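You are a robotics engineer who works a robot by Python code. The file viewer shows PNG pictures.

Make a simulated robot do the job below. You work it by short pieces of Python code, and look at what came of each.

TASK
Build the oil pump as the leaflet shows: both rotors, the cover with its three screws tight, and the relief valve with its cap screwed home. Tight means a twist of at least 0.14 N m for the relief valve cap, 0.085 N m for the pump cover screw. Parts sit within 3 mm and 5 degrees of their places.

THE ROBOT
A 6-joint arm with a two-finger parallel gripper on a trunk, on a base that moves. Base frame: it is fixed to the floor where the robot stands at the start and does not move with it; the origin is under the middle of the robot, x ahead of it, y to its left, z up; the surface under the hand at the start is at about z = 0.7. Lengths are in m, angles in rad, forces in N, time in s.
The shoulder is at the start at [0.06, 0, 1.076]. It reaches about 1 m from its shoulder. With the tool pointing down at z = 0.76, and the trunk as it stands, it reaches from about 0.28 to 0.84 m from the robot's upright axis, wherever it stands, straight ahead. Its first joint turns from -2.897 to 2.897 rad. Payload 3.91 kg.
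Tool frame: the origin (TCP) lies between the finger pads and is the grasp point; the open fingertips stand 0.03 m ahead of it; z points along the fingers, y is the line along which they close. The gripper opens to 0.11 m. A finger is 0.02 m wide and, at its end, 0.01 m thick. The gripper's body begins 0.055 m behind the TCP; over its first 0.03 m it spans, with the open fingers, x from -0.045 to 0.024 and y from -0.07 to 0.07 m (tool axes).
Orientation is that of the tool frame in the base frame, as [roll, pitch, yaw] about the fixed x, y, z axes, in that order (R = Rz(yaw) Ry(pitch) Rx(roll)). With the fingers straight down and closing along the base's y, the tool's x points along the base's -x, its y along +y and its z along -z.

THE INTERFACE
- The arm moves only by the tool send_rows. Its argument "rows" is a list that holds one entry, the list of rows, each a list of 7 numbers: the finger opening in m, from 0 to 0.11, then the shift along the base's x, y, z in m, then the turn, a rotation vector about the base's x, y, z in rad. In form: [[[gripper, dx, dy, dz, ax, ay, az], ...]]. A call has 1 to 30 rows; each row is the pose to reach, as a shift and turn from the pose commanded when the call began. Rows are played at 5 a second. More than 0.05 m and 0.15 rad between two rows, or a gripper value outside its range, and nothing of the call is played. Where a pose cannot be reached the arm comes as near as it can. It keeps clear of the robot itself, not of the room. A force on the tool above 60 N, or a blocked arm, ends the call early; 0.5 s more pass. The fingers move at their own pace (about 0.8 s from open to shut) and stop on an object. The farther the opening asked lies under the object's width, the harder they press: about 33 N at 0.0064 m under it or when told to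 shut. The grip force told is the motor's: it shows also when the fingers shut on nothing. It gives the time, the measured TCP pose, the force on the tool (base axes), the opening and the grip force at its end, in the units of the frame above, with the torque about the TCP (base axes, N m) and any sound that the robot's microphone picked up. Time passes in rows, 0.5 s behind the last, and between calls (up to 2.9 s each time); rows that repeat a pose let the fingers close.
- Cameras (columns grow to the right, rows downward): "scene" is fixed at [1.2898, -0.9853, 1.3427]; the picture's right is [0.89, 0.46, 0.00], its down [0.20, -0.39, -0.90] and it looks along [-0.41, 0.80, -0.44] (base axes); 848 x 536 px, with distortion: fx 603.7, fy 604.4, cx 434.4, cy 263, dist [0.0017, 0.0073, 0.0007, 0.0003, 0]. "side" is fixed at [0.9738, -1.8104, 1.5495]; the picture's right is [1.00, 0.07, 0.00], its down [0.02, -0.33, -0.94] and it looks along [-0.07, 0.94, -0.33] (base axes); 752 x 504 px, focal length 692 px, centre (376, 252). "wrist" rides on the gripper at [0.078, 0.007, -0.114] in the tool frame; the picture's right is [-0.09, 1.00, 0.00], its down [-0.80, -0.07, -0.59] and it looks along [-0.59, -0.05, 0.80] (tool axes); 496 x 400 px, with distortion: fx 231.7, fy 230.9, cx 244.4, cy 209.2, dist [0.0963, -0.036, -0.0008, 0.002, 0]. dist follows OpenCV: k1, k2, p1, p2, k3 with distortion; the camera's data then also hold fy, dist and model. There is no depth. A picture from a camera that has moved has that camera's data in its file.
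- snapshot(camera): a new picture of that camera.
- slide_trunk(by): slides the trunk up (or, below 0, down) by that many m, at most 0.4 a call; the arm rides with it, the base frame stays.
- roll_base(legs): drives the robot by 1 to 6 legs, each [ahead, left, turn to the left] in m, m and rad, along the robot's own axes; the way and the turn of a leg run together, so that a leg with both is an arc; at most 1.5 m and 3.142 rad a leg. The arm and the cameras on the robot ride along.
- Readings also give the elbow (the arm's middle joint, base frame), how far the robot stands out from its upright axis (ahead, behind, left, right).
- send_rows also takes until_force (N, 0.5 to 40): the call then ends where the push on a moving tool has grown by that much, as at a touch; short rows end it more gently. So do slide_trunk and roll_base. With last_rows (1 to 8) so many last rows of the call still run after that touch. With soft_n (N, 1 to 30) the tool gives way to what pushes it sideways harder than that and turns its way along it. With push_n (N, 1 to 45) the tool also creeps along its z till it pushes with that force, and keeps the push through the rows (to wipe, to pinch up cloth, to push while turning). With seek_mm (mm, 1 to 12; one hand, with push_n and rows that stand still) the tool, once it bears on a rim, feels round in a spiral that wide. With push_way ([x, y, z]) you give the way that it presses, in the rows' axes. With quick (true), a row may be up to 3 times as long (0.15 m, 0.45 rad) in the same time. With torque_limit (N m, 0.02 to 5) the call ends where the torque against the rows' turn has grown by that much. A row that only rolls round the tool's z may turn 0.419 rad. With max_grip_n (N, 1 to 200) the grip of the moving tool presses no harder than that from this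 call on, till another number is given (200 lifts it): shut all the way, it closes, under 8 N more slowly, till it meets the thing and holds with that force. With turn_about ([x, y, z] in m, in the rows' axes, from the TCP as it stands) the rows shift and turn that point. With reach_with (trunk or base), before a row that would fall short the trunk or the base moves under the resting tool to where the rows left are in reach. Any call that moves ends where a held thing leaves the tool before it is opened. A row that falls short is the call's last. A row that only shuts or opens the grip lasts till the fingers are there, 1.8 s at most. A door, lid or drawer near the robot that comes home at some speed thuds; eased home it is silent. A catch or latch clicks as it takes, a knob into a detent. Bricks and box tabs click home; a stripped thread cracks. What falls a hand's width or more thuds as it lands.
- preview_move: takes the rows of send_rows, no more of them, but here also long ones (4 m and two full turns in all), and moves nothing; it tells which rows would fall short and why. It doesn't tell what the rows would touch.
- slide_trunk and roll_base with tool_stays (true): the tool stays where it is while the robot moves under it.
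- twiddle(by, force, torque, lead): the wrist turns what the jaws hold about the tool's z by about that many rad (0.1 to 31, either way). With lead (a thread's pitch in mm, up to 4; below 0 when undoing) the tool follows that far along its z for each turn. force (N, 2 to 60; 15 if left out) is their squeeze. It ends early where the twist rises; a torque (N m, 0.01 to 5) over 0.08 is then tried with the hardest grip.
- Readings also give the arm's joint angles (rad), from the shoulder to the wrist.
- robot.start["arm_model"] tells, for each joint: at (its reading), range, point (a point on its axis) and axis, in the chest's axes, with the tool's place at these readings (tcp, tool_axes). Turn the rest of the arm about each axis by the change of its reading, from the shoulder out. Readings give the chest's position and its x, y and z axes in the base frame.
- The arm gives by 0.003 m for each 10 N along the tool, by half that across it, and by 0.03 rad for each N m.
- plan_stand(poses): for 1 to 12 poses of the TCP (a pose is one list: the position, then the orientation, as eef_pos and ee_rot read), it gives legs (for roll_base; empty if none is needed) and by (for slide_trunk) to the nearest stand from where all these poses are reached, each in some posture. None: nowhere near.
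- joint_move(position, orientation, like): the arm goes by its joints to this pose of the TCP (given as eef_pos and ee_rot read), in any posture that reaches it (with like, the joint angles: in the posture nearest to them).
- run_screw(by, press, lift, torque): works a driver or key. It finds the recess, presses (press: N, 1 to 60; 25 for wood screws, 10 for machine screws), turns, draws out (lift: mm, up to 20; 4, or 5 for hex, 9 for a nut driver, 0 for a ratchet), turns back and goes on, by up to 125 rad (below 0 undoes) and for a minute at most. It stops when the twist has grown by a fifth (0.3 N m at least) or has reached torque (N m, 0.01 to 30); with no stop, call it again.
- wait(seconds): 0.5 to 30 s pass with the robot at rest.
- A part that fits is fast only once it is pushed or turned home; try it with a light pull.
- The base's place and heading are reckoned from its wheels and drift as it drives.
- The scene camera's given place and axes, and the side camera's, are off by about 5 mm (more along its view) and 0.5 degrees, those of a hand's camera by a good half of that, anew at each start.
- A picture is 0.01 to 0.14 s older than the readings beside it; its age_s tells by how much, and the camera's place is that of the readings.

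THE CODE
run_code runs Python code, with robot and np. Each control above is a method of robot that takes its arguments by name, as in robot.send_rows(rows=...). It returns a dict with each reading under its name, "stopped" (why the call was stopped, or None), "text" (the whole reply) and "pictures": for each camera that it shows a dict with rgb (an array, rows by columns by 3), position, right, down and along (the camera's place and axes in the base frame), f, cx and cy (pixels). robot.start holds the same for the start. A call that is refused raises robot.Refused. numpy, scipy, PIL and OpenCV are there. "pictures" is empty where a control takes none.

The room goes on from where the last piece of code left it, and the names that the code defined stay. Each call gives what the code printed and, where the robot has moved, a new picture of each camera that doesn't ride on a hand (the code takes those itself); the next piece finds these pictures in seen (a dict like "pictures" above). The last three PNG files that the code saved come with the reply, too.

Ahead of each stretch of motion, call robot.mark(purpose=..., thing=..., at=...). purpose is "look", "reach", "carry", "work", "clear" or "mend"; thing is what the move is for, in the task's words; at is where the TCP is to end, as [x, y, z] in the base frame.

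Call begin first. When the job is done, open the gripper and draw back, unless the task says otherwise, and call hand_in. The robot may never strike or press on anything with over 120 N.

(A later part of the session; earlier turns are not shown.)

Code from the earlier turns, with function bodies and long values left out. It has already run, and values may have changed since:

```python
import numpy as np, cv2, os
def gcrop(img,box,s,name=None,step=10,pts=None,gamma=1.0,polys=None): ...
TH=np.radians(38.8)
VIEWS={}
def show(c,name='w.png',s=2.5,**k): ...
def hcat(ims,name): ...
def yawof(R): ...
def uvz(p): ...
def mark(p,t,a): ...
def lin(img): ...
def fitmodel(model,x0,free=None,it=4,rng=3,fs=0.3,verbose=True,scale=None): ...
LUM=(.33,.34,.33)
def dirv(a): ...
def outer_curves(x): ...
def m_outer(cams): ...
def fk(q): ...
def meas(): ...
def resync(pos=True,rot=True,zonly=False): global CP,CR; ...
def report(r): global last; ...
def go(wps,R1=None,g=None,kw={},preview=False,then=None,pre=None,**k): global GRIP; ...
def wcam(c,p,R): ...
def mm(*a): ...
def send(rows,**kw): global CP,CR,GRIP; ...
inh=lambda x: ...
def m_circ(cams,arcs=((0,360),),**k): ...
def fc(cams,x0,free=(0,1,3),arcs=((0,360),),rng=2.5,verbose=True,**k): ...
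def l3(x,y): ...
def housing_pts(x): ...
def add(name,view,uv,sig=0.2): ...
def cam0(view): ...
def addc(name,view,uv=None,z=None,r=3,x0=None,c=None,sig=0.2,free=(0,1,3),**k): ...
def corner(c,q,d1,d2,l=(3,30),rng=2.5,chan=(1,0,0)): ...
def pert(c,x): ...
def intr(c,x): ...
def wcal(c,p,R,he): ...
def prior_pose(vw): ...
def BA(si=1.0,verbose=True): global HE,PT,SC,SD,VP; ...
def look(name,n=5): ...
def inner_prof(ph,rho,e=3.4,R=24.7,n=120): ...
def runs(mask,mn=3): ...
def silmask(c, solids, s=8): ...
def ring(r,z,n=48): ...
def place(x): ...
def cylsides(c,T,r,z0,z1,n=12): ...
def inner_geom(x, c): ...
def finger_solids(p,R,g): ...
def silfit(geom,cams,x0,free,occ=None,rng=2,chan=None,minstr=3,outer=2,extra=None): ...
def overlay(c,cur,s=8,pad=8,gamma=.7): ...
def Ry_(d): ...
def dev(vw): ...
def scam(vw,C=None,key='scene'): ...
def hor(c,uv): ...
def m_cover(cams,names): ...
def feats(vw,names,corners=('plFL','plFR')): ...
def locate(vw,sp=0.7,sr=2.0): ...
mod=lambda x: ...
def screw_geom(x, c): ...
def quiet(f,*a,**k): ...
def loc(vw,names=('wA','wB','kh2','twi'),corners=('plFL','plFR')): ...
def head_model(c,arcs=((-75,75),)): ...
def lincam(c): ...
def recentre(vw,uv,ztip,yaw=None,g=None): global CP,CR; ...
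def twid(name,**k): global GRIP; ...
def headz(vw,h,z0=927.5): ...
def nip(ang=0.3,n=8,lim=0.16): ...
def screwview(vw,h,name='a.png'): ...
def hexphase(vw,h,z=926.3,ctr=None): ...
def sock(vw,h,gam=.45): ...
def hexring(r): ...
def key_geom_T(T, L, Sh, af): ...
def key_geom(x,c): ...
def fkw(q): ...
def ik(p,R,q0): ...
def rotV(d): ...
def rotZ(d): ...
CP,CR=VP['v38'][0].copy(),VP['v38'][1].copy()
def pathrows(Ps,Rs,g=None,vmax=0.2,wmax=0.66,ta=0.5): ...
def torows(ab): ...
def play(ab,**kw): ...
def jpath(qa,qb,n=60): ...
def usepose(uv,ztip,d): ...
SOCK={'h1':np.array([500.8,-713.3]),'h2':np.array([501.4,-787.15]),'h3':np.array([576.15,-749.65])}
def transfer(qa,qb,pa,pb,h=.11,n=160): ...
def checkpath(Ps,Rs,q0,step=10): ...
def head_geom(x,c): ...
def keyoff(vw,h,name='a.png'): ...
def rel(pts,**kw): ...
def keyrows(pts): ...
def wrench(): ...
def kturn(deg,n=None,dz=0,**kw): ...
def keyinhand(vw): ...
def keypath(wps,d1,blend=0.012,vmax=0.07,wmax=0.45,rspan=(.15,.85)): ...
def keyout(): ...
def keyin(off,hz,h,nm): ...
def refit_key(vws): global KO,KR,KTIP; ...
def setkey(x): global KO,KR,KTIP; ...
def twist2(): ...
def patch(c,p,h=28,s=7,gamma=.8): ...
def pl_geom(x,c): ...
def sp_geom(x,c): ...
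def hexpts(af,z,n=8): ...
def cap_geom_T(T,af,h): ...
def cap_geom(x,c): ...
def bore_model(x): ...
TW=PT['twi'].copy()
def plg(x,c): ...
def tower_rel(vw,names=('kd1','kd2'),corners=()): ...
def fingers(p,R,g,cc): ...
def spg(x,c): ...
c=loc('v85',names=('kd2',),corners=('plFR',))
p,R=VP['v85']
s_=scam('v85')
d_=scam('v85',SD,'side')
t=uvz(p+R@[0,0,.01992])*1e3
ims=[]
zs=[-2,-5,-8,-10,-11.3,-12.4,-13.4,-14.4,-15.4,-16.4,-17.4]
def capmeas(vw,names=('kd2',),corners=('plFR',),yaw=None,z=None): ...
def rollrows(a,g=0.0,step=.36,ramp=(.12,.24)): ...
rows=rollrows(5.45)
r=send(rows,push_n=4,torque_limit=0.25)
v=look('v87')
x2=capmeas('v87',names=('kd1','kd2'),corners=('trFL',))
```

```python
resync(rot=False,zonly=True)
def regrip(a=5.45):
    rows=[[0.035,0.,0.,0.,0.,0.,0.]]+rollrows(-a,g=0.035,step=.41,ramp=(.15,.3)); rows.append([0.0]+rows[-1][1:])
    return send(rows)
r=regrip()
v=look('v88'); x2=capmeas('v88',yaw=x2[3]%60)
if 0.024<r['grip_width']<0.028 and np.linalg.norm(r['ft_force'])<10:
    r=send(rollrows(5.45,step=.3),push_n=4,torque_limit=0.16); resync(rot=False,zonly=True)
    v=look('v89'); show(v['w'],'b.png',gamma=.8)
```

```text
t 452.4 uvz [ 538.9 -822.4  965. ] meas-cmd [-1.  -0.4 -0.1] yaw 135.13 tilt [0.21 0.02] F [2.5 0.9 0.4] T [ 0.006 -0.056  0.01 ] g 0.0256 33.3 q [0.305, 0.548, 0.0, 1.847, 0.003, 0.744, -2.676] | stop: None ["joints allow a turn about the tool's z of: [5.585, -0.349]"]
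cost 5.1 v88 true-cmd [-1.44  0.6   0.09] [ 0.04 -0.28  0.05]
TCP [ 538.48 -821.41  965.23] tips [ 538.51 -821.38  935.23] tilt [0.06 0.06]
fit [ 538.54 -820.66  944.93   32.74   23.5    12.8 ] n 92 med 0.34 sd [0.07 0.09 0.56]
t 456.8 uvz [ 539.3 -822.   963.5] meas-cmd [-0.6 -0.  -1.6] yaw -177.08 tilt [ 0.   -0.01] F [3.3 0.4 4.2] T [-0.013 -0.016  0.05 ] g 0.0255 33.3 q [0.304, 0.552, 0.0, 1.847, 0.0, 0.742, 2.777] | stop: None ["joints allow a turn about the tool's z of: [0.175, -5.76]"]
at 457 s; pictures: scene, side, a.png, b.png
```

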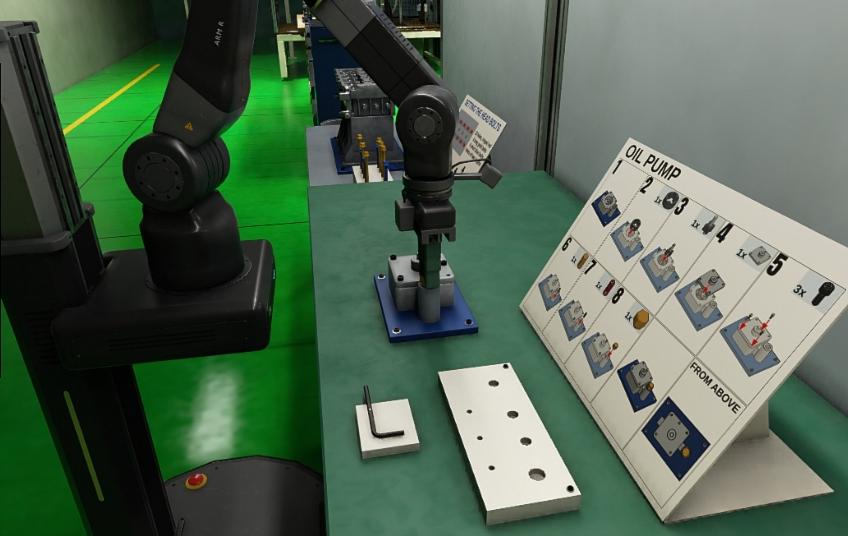

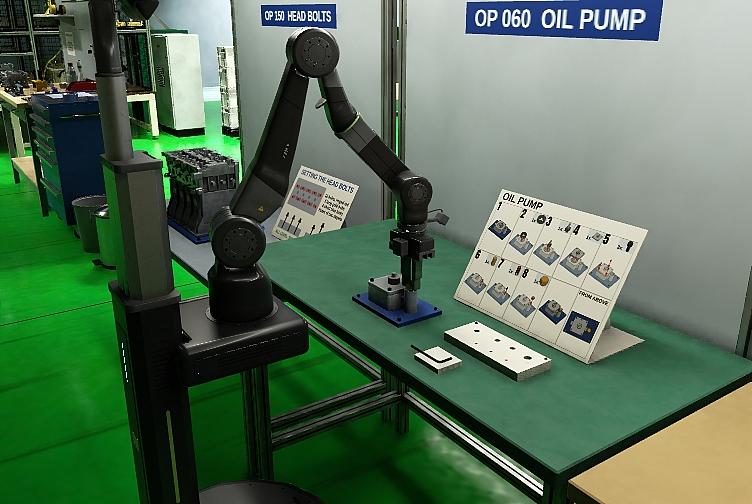

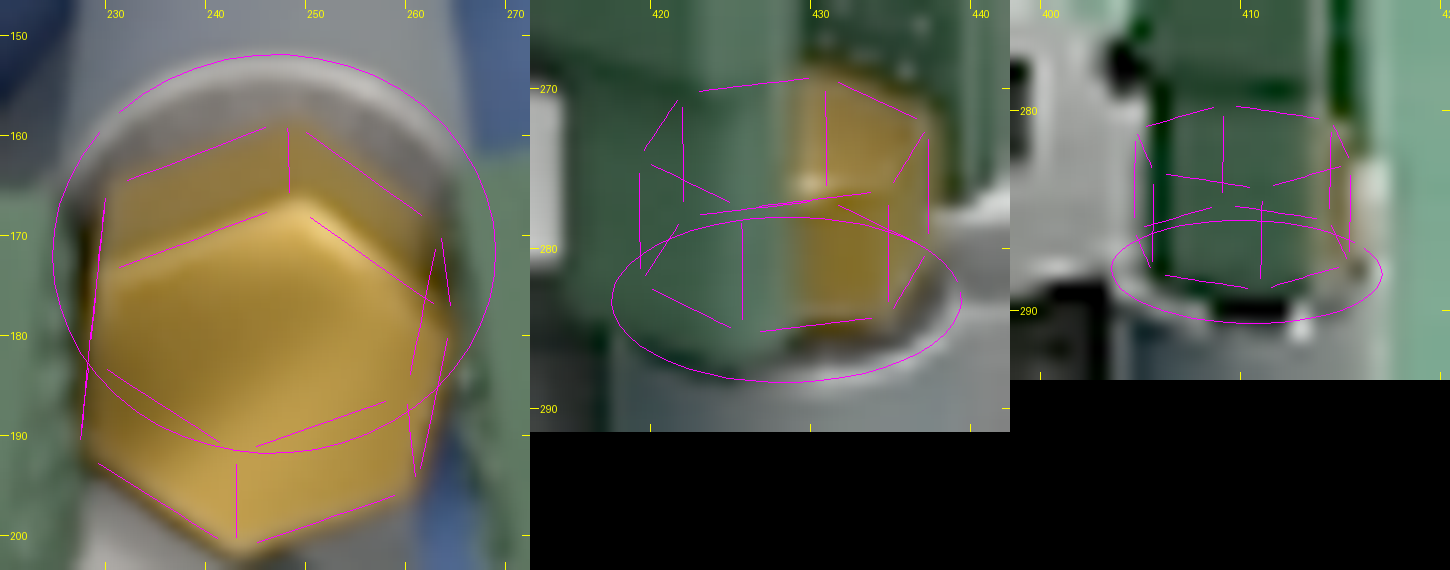

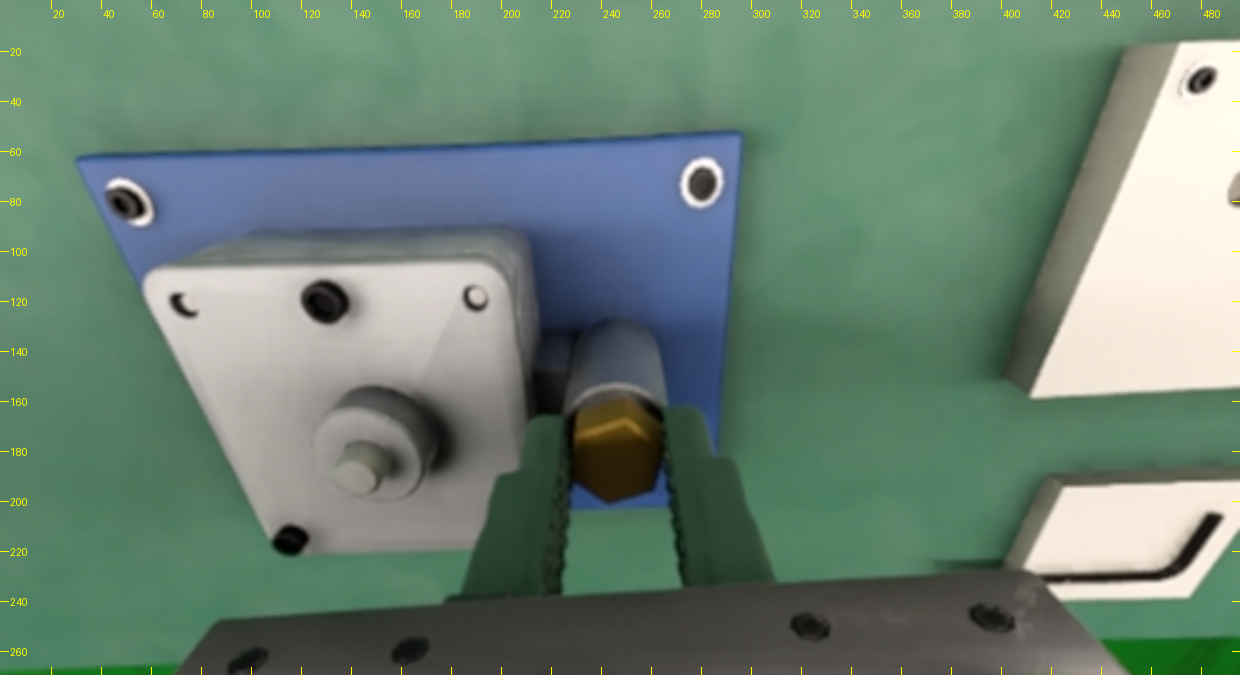

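```python
r=regrip()
v=look('v90'); 
if 0.023<r['grip_width']<0.028 and np.linalg.norm(r['ft_force'])<10:
    r=send(rollrows(5.45,step=.25,ramp=(.1,.2)),push_n=3,torque_limit=0.16); resync(rot=False,zonly=True); print(r['text'])
    v=look('v91')
    hcat([gcrop(VIEWS[k]['w']['rgb'],(211,140,281,210),7,gamma=.55) for k in('v89','v90','v91')],'a.png')
    hcat([gcrop(VIEWS[k]['s']['rgb'],(410,258,448,296),13,gamma=.55) for k in('v89','v90','v91')],'b.png')
```

```text
t 462.2 uvz [ 539.4 -822.7  963.1] meas-cmd [-0.5 -0.7 -0.5] yaw 135.56 tilt [-0.1  -0.06] F [-0.8 -0.1  0.5] T [-0.016  0.013 -0.03 ] g 0.0233 32.8 q [0.302, 0.553, 0.0, 1.847, -0.002, 0.742, -2.674] | stop: None ["joints allow a turn about the tool's z of: [5.585, -0.349]"]
t 467.4 uvz [ 539.9 -822.9  960.7] meas-cmd [-0.1 -0.9 -2.8] yaw -177.02 tilt [-0.04 -0.01] F [1.  1.  4.3] T [-0.006 -0.008  0.05 ] g 0.0229 33.1 q [0.304, 0.557, 0.0, 1.848, -0.002, 0.737, 2.779] | stop: None ["joints allow a turn about the tool's z of: [0.175, -5.76]"]
time: 467.4
eef_pos: [0.9359, -0.3028, 0.961]
ee_rot: [-3.14, 0.0, 0.728]
ft_force: [0.2, 1.4, 4.3]
torque: [0.0, -0.01, 0.05]
grip_width: 0.0229
grip_force: 33.1
joint angles: [0.304, 0.557, 0.0, 1.848, -0.002, 0.737, 2.779]
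elbow: [0.7201, -0.3135, 1.4656]
joints allow a turn about the tool's z of: [0.175, -5.76]
trunk travel left (down, up): [-0.491, 0.049]
robot x, y, heading: [0.4973, -0.4189, 0.667]
stands out: [0.516, 0.28, 0.28, 0.28]
chest position: [0.5006, -0.4173, 1.0752]
chest axes: [[0.7851, 0.6194, -0.0007], [-0.6194, 0.7851, 0.0003], [0.0007, 0.0002, 1.0]]
at 467 s; pictures: scene, side, a.png, b.png
```

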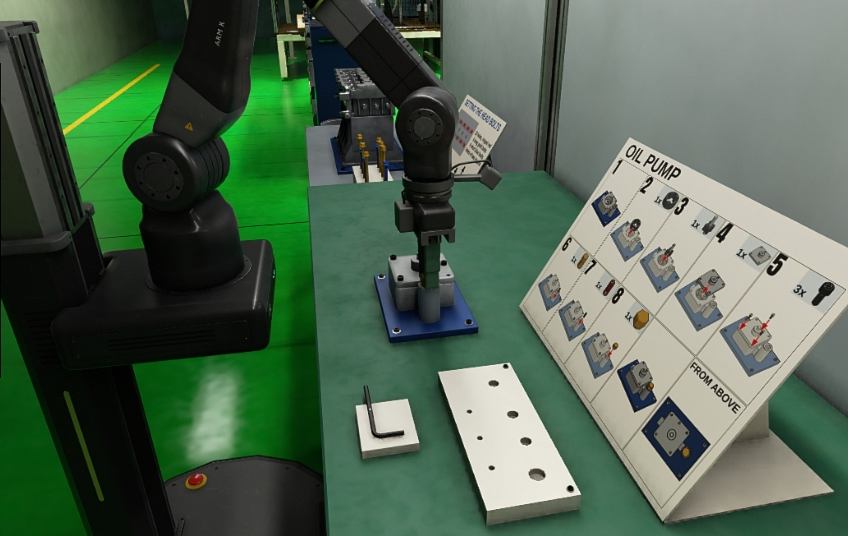

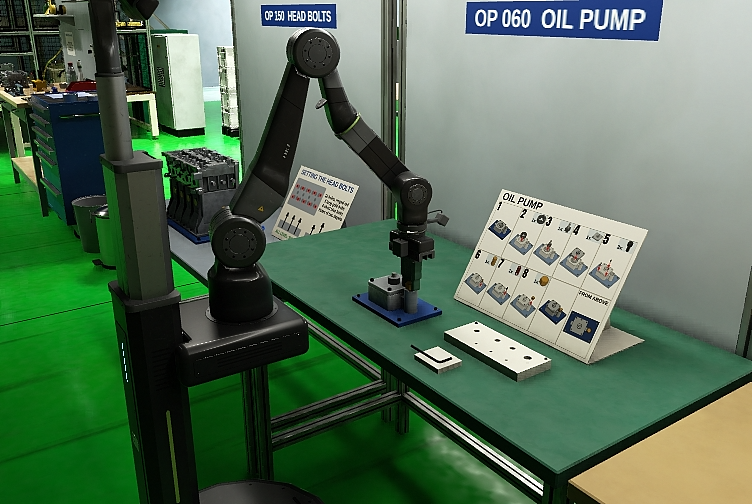

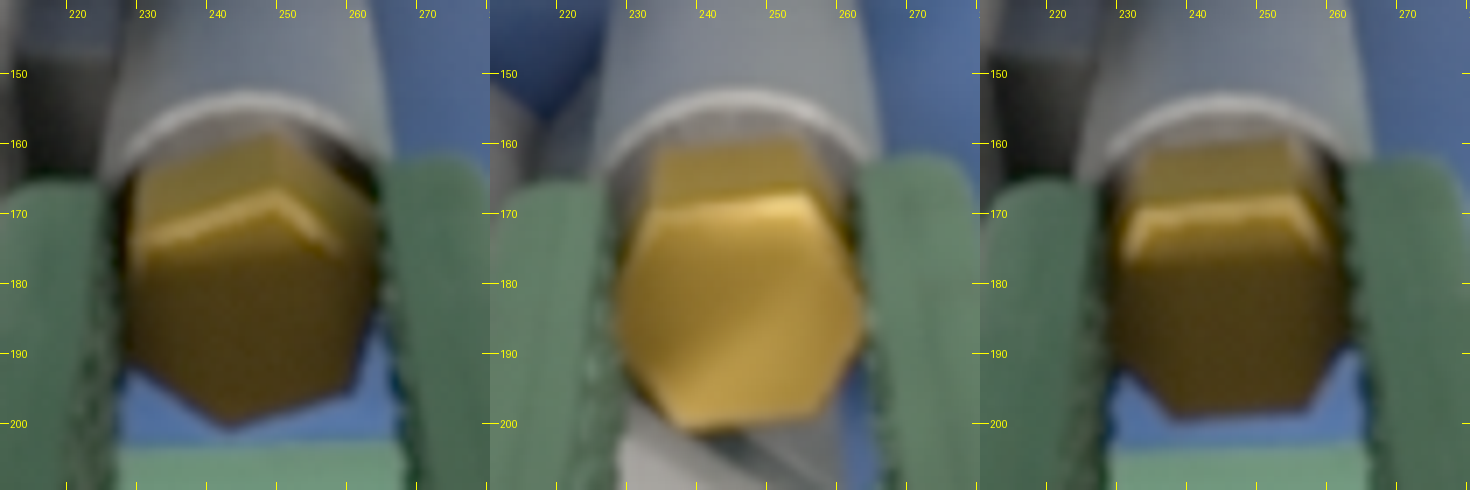

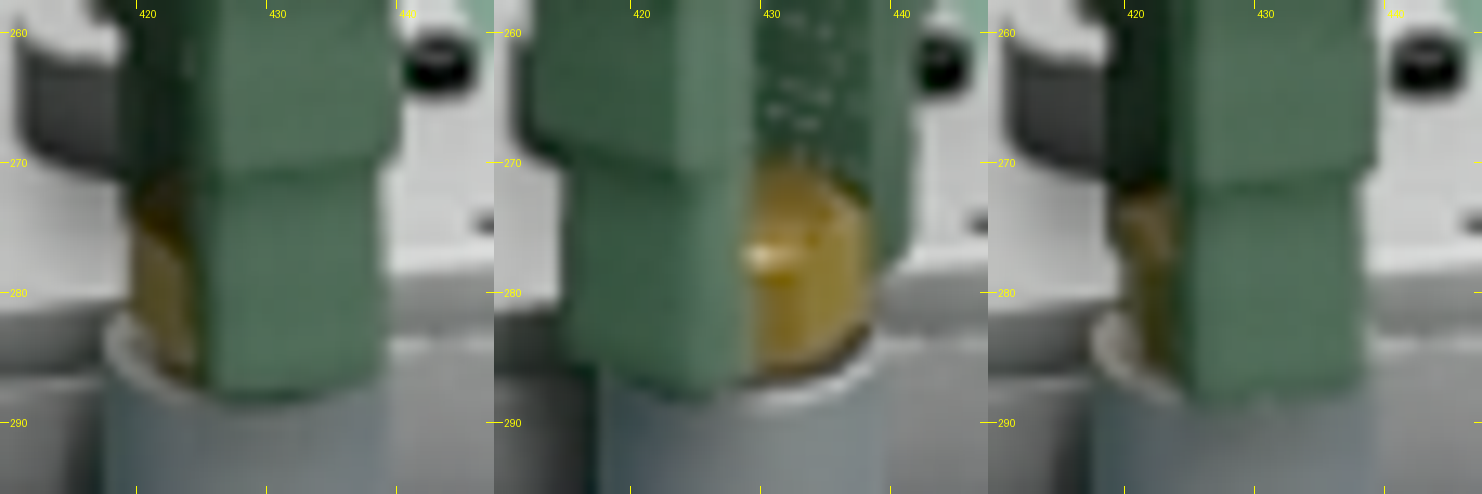

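```python
rows=[[0.032,0.,0.,0.,0.,0.,0.]]+[[0.032,0.,0.,0.0008,*q[4:]] for q in rollrows(-np.pi,step=.41,ramp=(.14,.3))]; rows.append([0.0]+rows[-1][1:])
r=send(rows)
v=look('v92')
if 0.021<r['grip_width']<0.026 and np.linalg.norm(r['ft_force'])<10:
    r=send(rollrows(3.1,step=.125,ramp=(.07,)),torque_limit=0.13); print(r['text'])
    v=look('v93')
    hcat([gcrop(VIEWS[k]['w']['rgb'],(211,140,281,210),7,gamma=.55) for k in('v91','v92','v93')],'a.png')
    hcat([gcrop(VIEWS[k]['s']['rgb'],(410,258,448,296),13,gamma=.55) for k in('v91','v92','v93')],'b.png')
```

```text
t 472.2 uvz [ 539.3 -822.1  960.9] meas-cmd [-0.6 -0.1 -0.6] yaw 3.14 tilt [0.02 0.15] F [-0.3  1.9 -0.7] T [0.006 0.008 0.01 ] g 0.0229 32.9 q [0.305, 0.557, 0.0, 1.845, 0.005, 0.74, -0.374] | stop: None ["joints allow a turn about the tool's z of: [3.316, -2.618]"]
t 476.5 uvz [ 539.1 -822.   961.9] meas-cmd [-0.8  0.   0.4] yaw -121.18 tilt [ 0.17 -0.08] F [-0.3  0.8  0.4] T [ 0.011 -0.034 -0.2  ] g 0.0229 33.0 q [0.304, 0.557, 0.0, 1.85, 0.0, 0.731, 1.803] | stop: stopped in row 20: the torque grew by the amount asked; the commanded pose is now the measured one ["joints allow a turn about the tool's z of: [1.222, -4.712]", 'stopped in row 20: the torque grew by the amount asked; the commanded pose is now the measured one']
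time: 476.5
eef_pos: [0.9348, -0.3022, 0.9616]
ee_rot: [3.138, -0.002, 1.705]
ft_force: [-0.7, 0.4, 0.4]
torque: [0.03, -0.02, -0.2]
grip_width: 0.0229
grip_force: 33.0
joint angles: [0.304, 0.557, 0.0, 1.85, 0.0, 0.731, 1.803]
elbow: [0.7198, -0.3172, 1.4663]
joints allow a turn about the tool's z of: [1.222, -4.712]
trunk travel left (down, up): [-0.491, 0.049]
robot x, y, heading: [0.4973, -0.4189, 0.667]
stands out: [0.488, 0.28, 0.28, 0.28]
chest position: [0.5008, -0.4173, 1.0751]
chest axes: [[0.7851, 0.6193, -0.0009], [-0.6193, 0.7851, 0.0004], [0.001, 0.0003, 1.0]]
stopped in row 20: the torque grew by the amount asked; the commanded pose is now the measured one
at 477 s; pictures: scene, side, a.png, b.png
```

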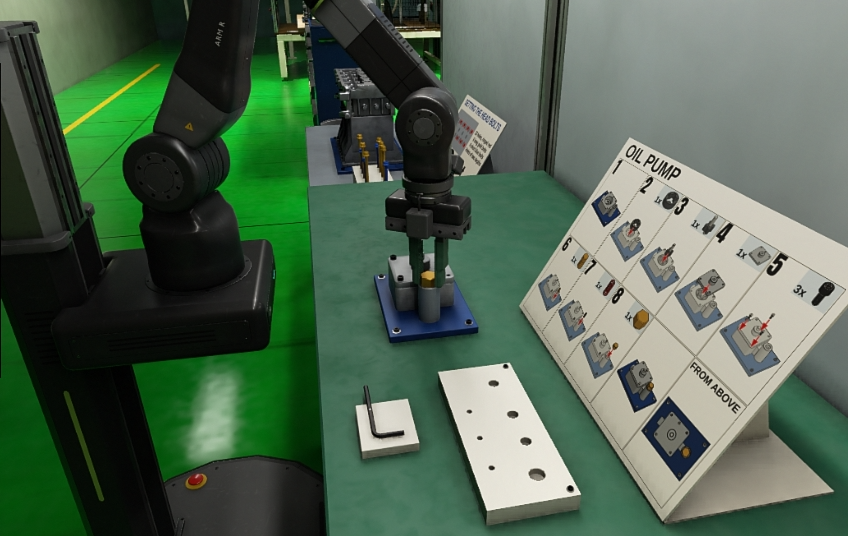

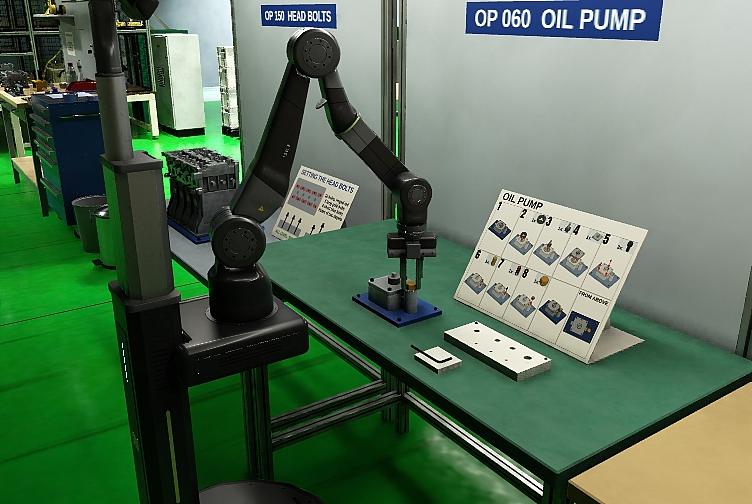

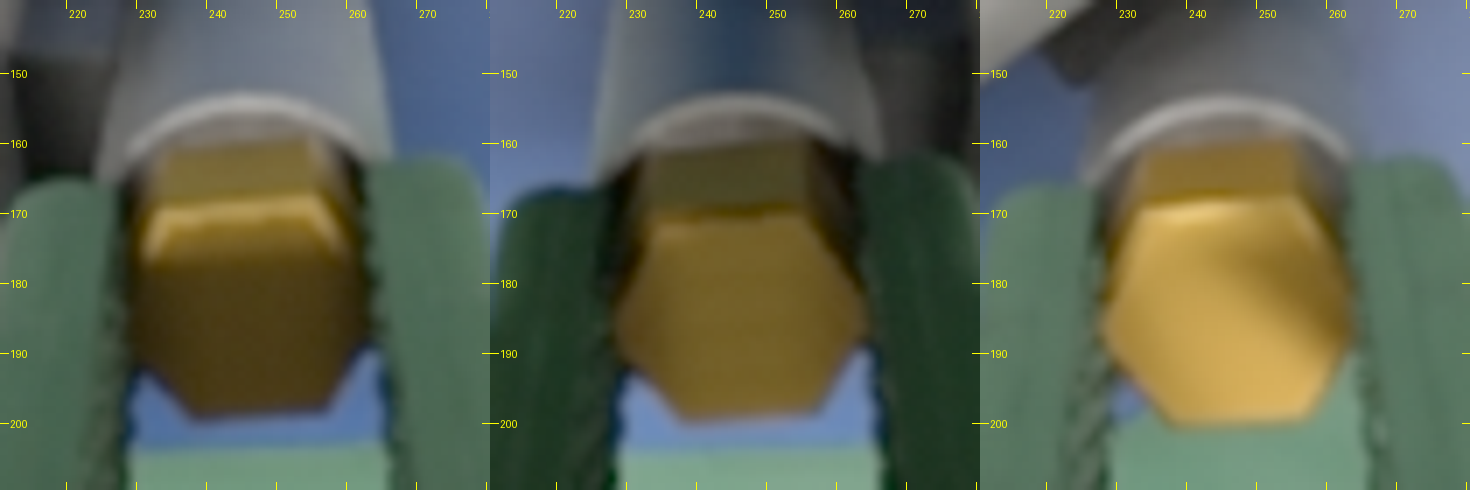

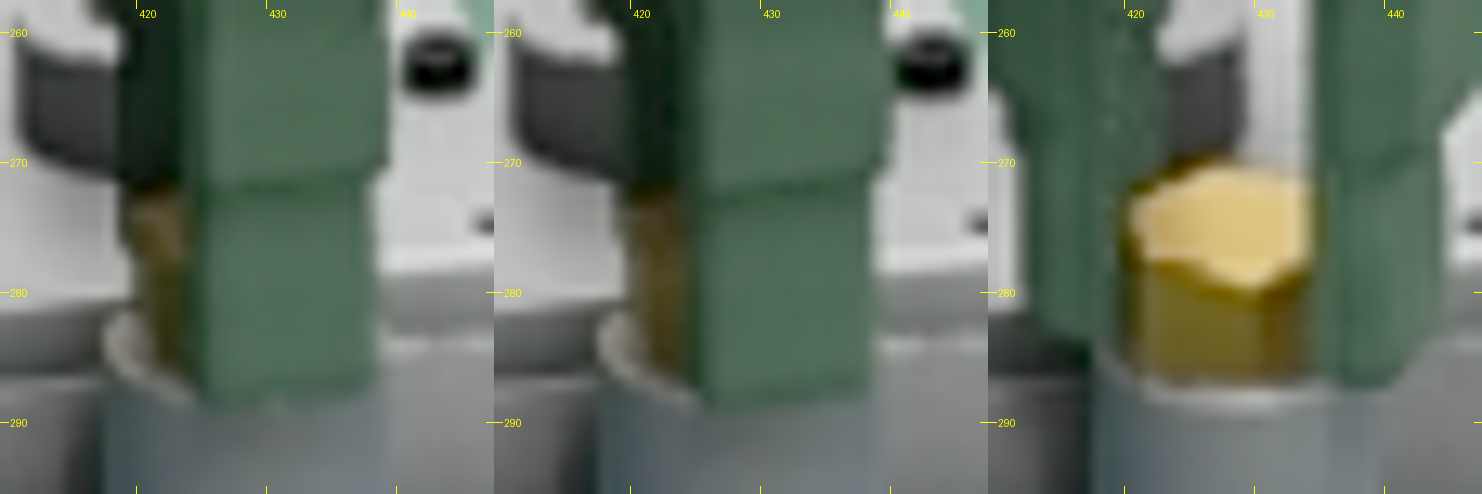

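```python
r=send([[0.0,0.,0.,0.,0.,0.,-a] for a in (.02,.045,.07)]); print(r['text'])
```

```text
t 477.6 uvz [ 538.9 -821.8  960.6] meas-cmd [-0.2  0.2 -1.3] yaw -124.46 tilt [ 0.12 -0.04] F [-0.4 -2.9  0. ] T [-0.024 -0.045  0.16 ] g 0.0229 33.2 q [0.302, 0.557, 0.0, 1.852, -0.002, 0.731, 1.862] | stop: None ["joints allow a turn about the tool's z of: [1.047, -4.887]"]
time: 477.6
eef_pos: [0.9347, -0.3022, 0.9616]
ee_rot: [3.139, -0.001, 1.646]
ft_force: [1.5, -2.5, 0.0]
torque: [0.01, -0.05, 0.16]
grip_width: 0.0229
grip_force: 33.2
joint angles: [0.302, 0.557, 0.0, 1.852, -0.002, 0.731, 1.862]
elbow: [0.7198, -0.3172, 1.4663]
joints allow a turn about the tool's z of: [1.047, -4.887]
trunk travel left (down, up): [-0.491, 0.049]
robot x, y, heading: [0.4973, -0.4189, 0.667]
stands out: [0.488, 0.28, 0.28, 0.28]
chest position: [0.501, -0.4176, 1.0751]
chest axes: [[0.7852, 0.6192, -0.0009], [-0.6192, 0.7852, 0.0007], [0.0011, 0.0, 1.0]]
at 478 s; pictures: scene, side
```

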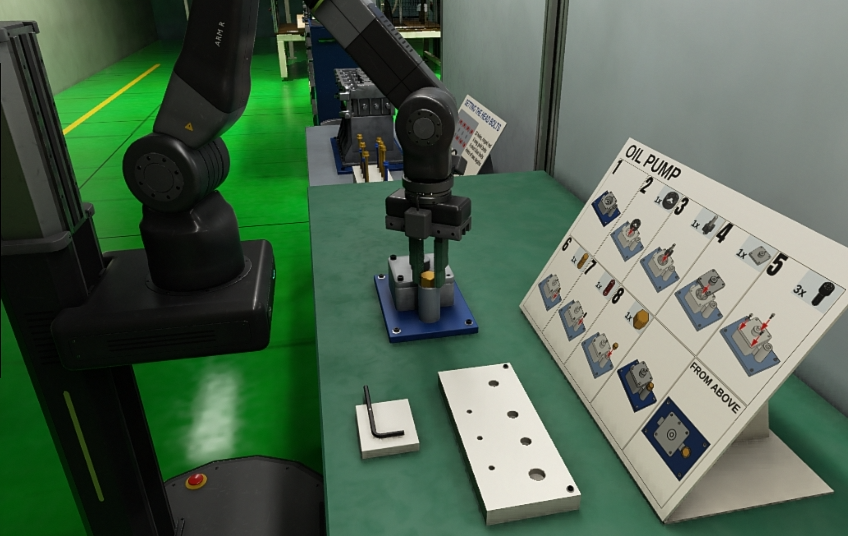

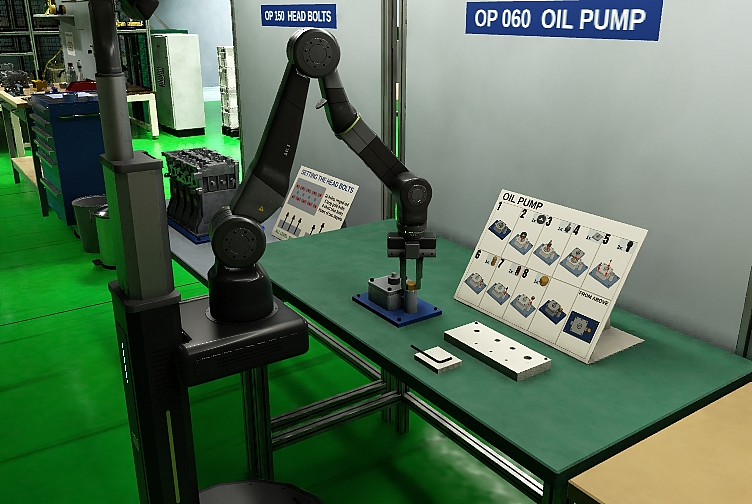

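```python
r=send([[0.0,0.,0.,0.,0.,0.,-a] for a in (.03,.07,.105)]); print(r['text'])
v=look('v94')
hcat([gcrop(VIEWS[k]['w']['rgb'],(211,140,281,210),9,gamma=.55) for k in('v93','v94')],'a.png')
```

```text
t 478.4 uvz [ 539.4 -821.8  961.2] meas-cmd [ 0.3  0.1 -0.7] yaw -130.35 tilt [ 0.04 -0.09] F [0.5 1.  0.8] T [ 0.023 -0.019  0.22 ] g 0.0229 33.0 q [0.304, 0.557, 0.0, 1.85, -0.002, 0.731, 1.963] | stop: None ["joints allow a turn about the tool's z of: [1.047, -4.887]"]
time: 478.4
eef_pos: [0.9347, -0.3022, 0.9616]
ee_rot: [3.14, 0.001, 1.543]
ft_force: [-0.2, 1.1, 0.8]
torque: [0.03, 0.0, 0.22]
grip_width: 0.0229
grip_force: 33.0
joint angles: [0.304, 0.557, 0.0, 1.85, -0.002, 0.731, 1.963]
elbow: [0.7198, -0.3172, 1.4663]
joints allow a turn about the tool's z of: [1.047, -4.887]
trunk travel left (down, up): [-0.491, 0.049]
robot x, y, heading: [0.4973, -0.4188, 0.667]
stands out: [0.493, 0.28, 0.28, 0.28]
chest position: [0.5008, -0.4173, 1.0751]
chest axes: [[0.785, 0.6195, -0.0009], [-0.6195, 0.785, 0.0004], [0.001, 0.0002, 1.0]]
at 478 s; pictures: scene, side, a.png
```

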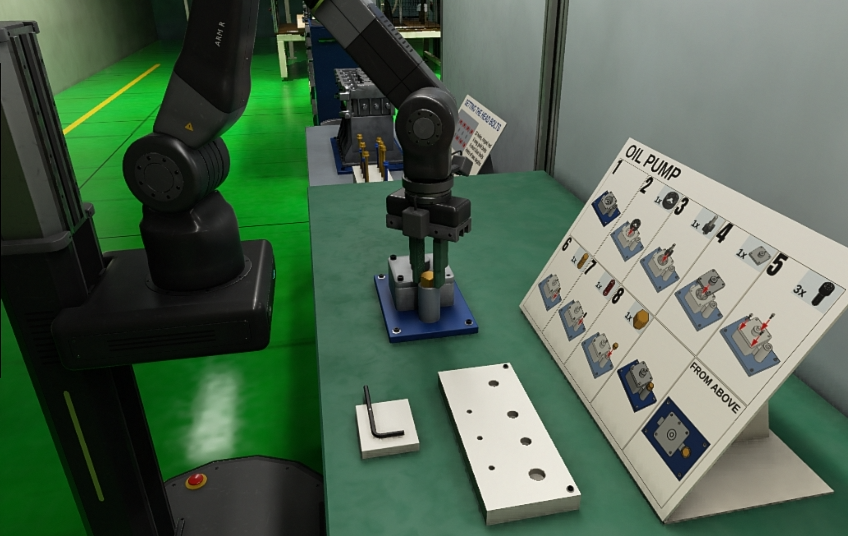

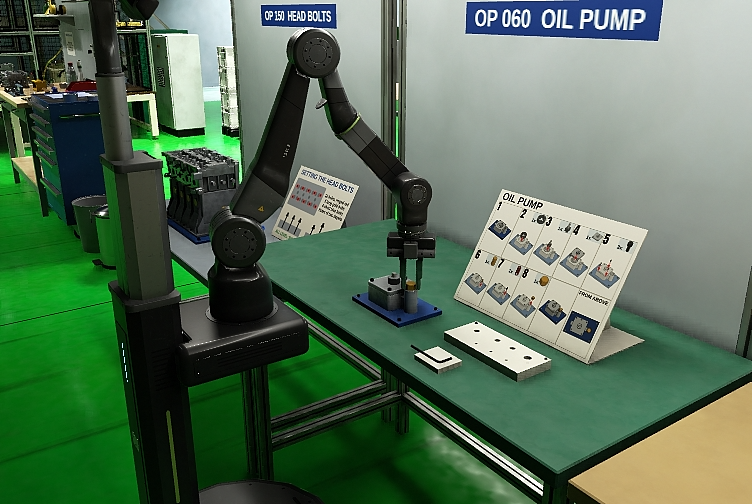

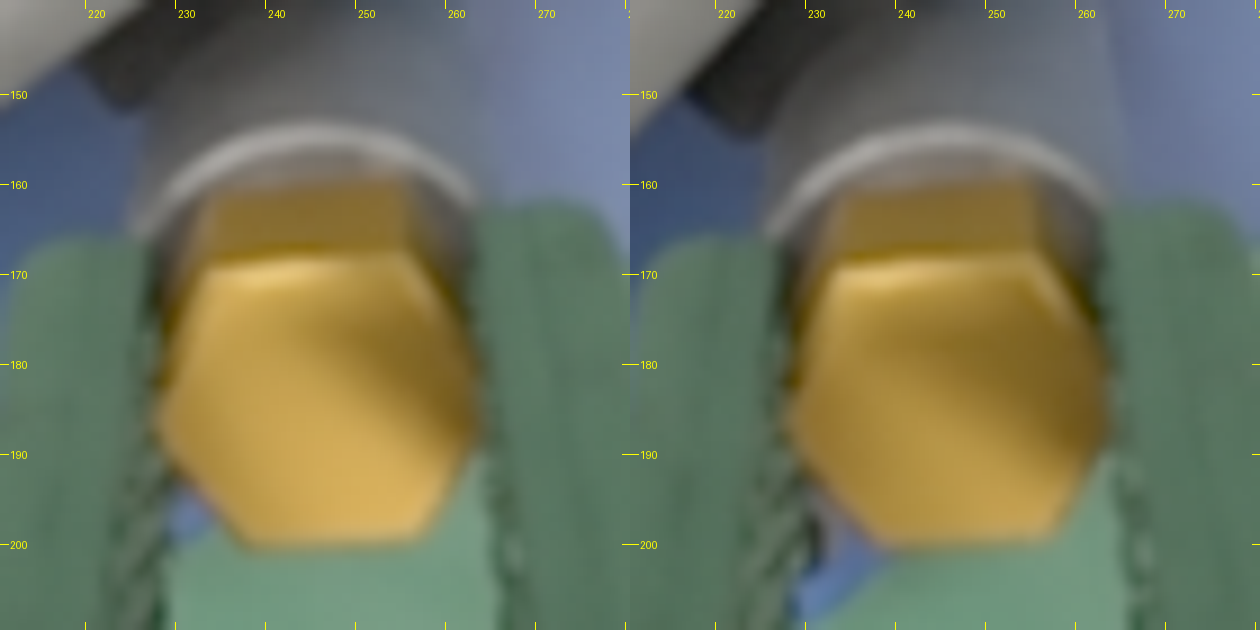

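```python
r=send([[0.0,0.,0.,0.,0.,0.,-a] for a in (.03,.07,.10)]); print(r['text'].split('\n')[-1]); TC=r['torque'][2]
if TC>0.2:
    END=mm(490,-822,1075)
    mark('clear','relief valve cap',END)
    r=go([CP+mm(0,0,55),END],pre=0.04,g=0.06,vmax=.15,blend=.03,gspan=(.3,1))
    v=look('v95',n=8); show(v['w'],'a.png',gamma=.8)
    hcat([gcrop(v['s']['rgb'],(370,235,485,345),7,gamma=.7),gcrop(v['d']['rgb'],(350,260,445,332),7,gamma=.7)],'b.png')
```

```text
t 479.3 uvz [ 538.9 -821.8  961.4] meas-cmd [-0.2  0.2 -0.5] yaw -135.8 tilt [-0.   -0.09] F [-0.6  0.7  0.6] T [-0.009 -0.044  0.46 ] g 0.0232 32.4 q [0.304, 0.557, 0.0, 1.85, -0.002, 0.731, 2.059] | stop: None ["joints allow a turn about the tool's z of: [0.873, -5.061]"]
chest axes: [[0.7851, 0.6194, -0.0009], [-0.6194, 0.7851, 0.0004], [0.001, 0.0002, 1.0]]
t 482.1 uvz [ 490.9 -822.9 1074.2] meas-cmd [ 0.9 -0.9 -0.8] yaw -136.9 tilt [ 0.33 -0.1 ] F [-0.8 -0.2  0.7] T [ 0.028  0.003 -0.03 ] g 0.0589 0.0 q [0.349, 0.257, 0.0, 1.843, 0.002, 1.037, 2.03] | stop: None ["joints allow a turn about the tool's z of: [0.873, -4.887]"]
at 482 s; pictures: scene, side, a.png, b.png
```

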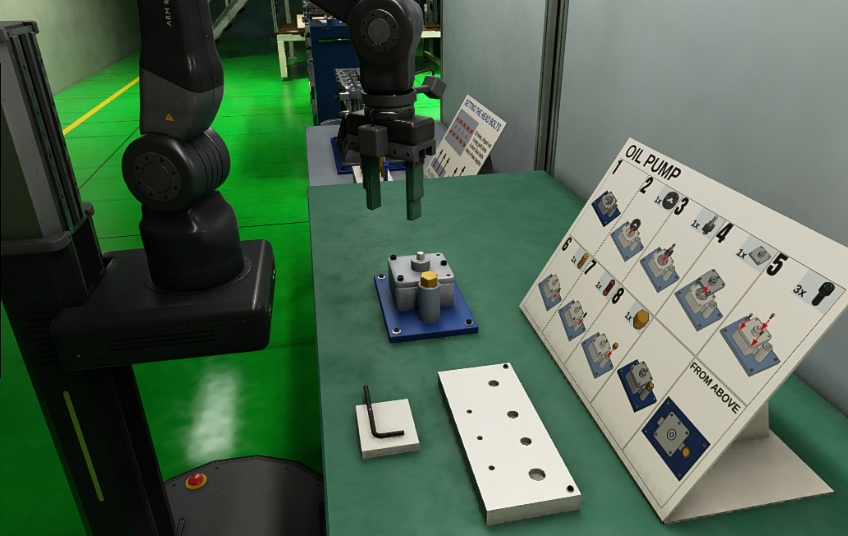

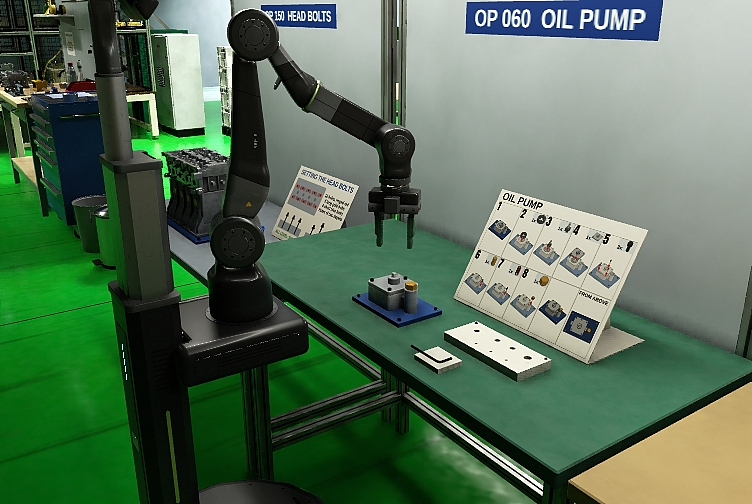

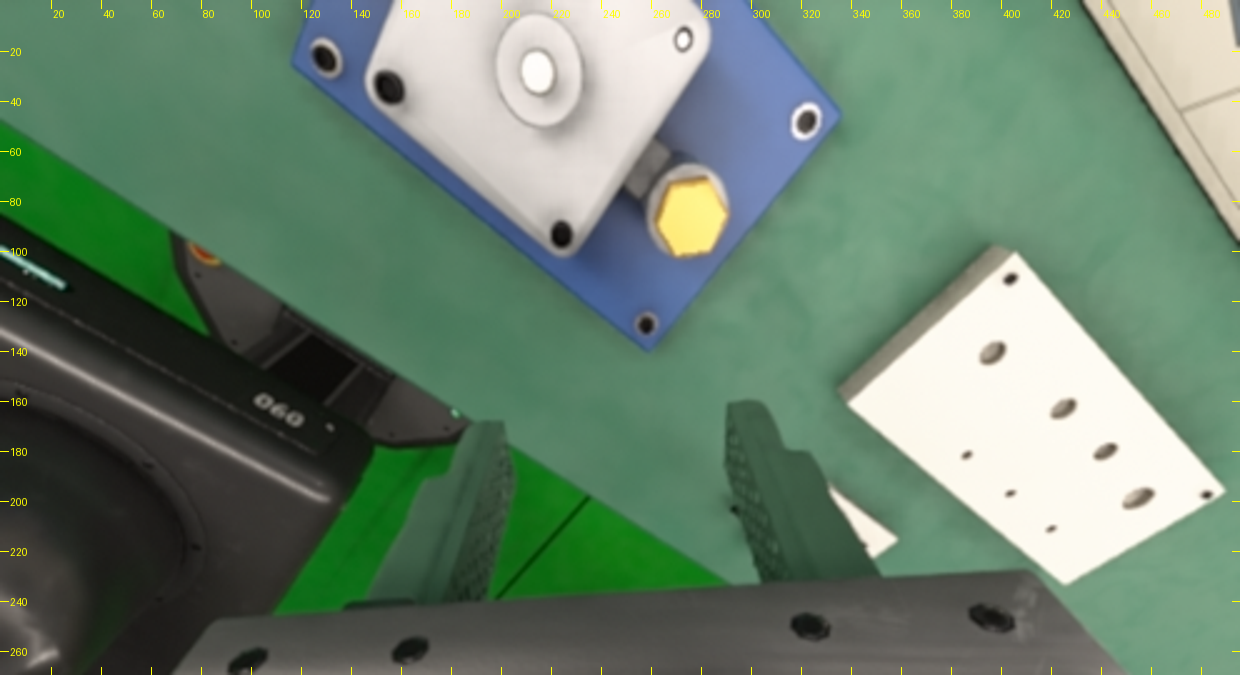

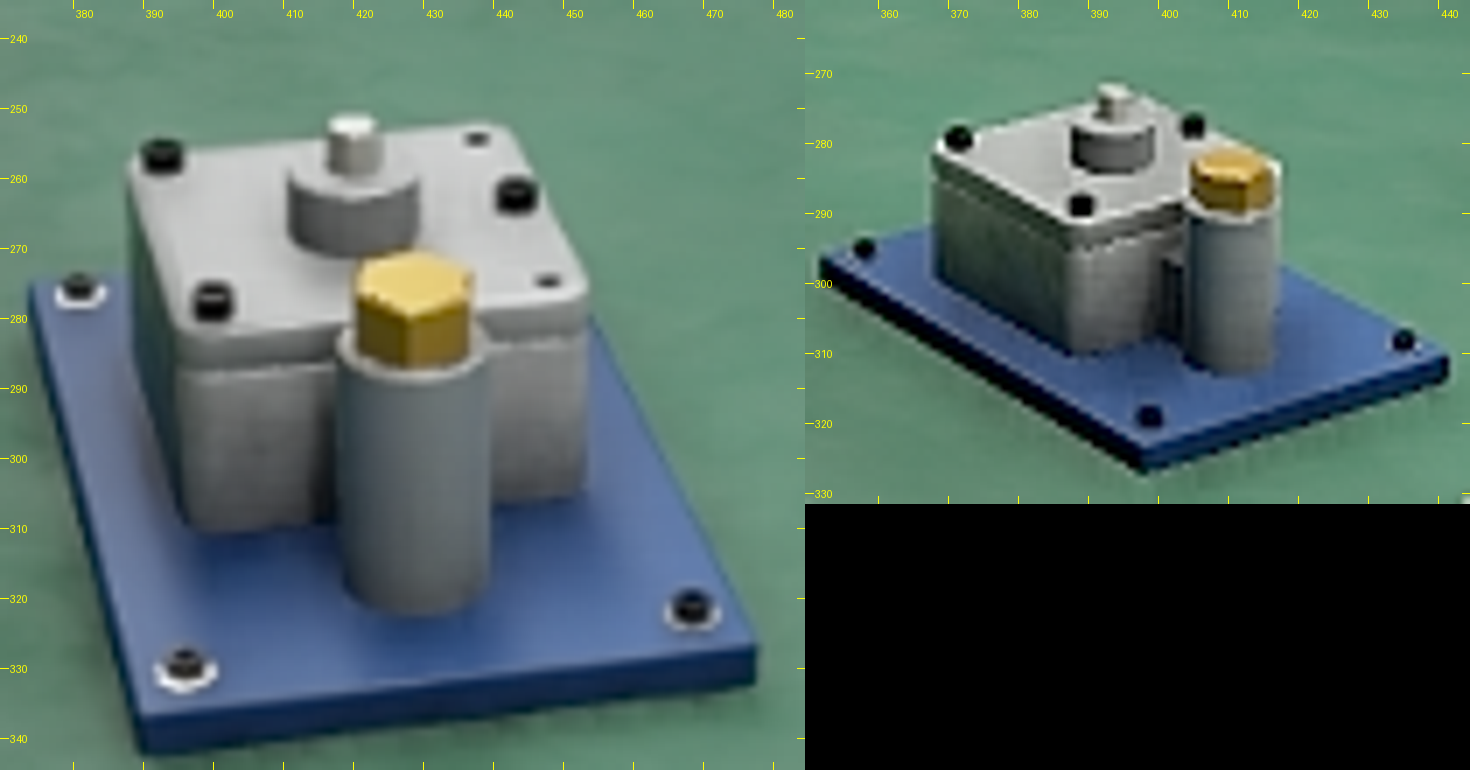

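```python
c=loc('v95',names=('kd2','tb'),corners=('plFR','trFL','trBL'))
s_=scam('v95'); d_=scam('v95',SD,'side')
x3,cur=silfit(cap_geom,[c,s_],np.r_[TW[:2],942.3,-136,23,12.8],free=[0,1,2,3],chan=(1,0,-1),rng=2)
print('cap underside above tower',round(x3[2]-12.8-TW[2],2),'off axis',(x3[:2]-TW[:2]).round(2))
for h in('h1','h2','h3'):
    a,_=quiet(silfit,head_geom,[s_],[*SOCK[h],926.3,4.6,5],free=[0,2],chan=LUM,rng=1.5); print(h,a.round(1))
hcat([overlay(c,cur,10),overlay(s_,cur,16)],'a.png')
A=VIEWS['v1']['scene']['rgb']; Bq=v['scene']['rgb']
hcat([gcrop(A,(300,130,848,536),1.3,step=100),gcrop(Bq,(300,130,848,536),1.3,step=100)],'b.png')
```

```text
cost 14.2 v95 true-cmd [ 0.49 -1.72 -1.41] [ 0.06 -0.04  0.06]
TCP [ 490.49 -823.72 1073.59] tips [ 490.58 -823.75 1043.59] tilt [ 0.19 -0.06]
fit [ 538.84 -822.69  943.21 -136.18   23.     12.8 ] n 171 med 0.271 sd [0.06 0.07 0.19 0.69]
cap underside above tower 0.95 off axis [ 0.44 -0.75]
h1 [ 500.5 -713.3  926.9    4.6    5. ]
h2 [ 501.3 -787.2  927.1    4.6    5. ]
h3 [ 576.1 -749.6  926.8    4.6    5. ]
at 482 s; pictures: a.png, b.png
```

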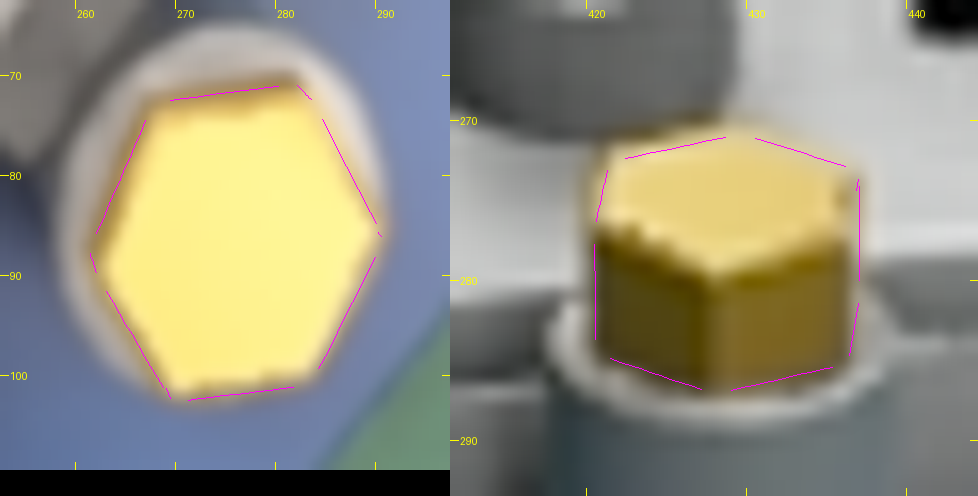

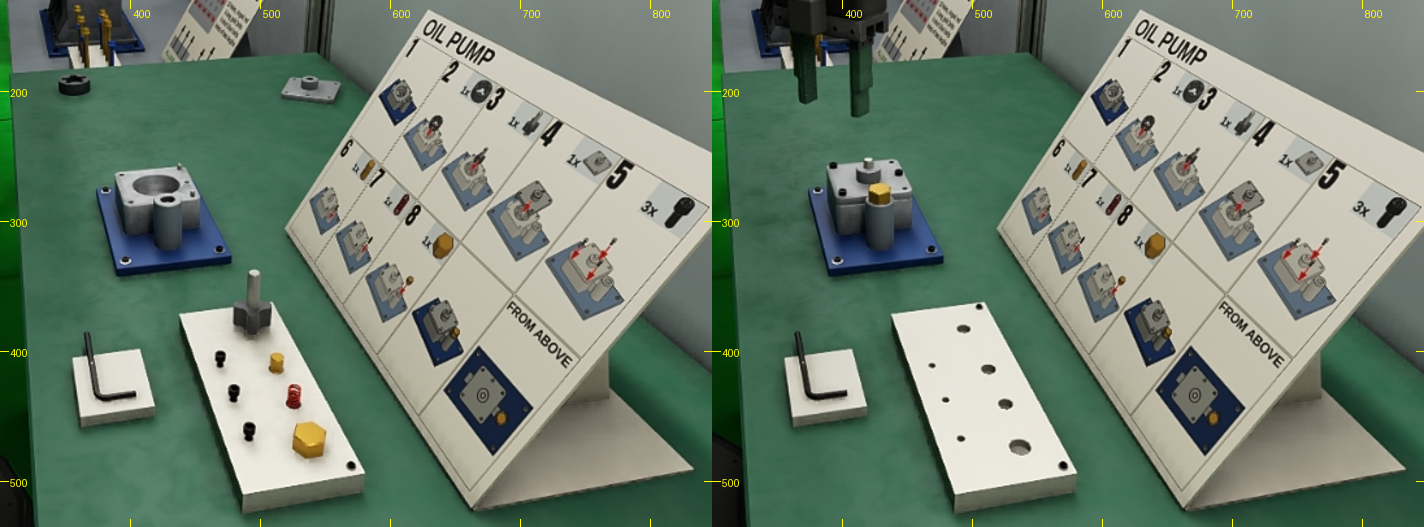

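Request:
hand_in()

```text
Handed in.
```

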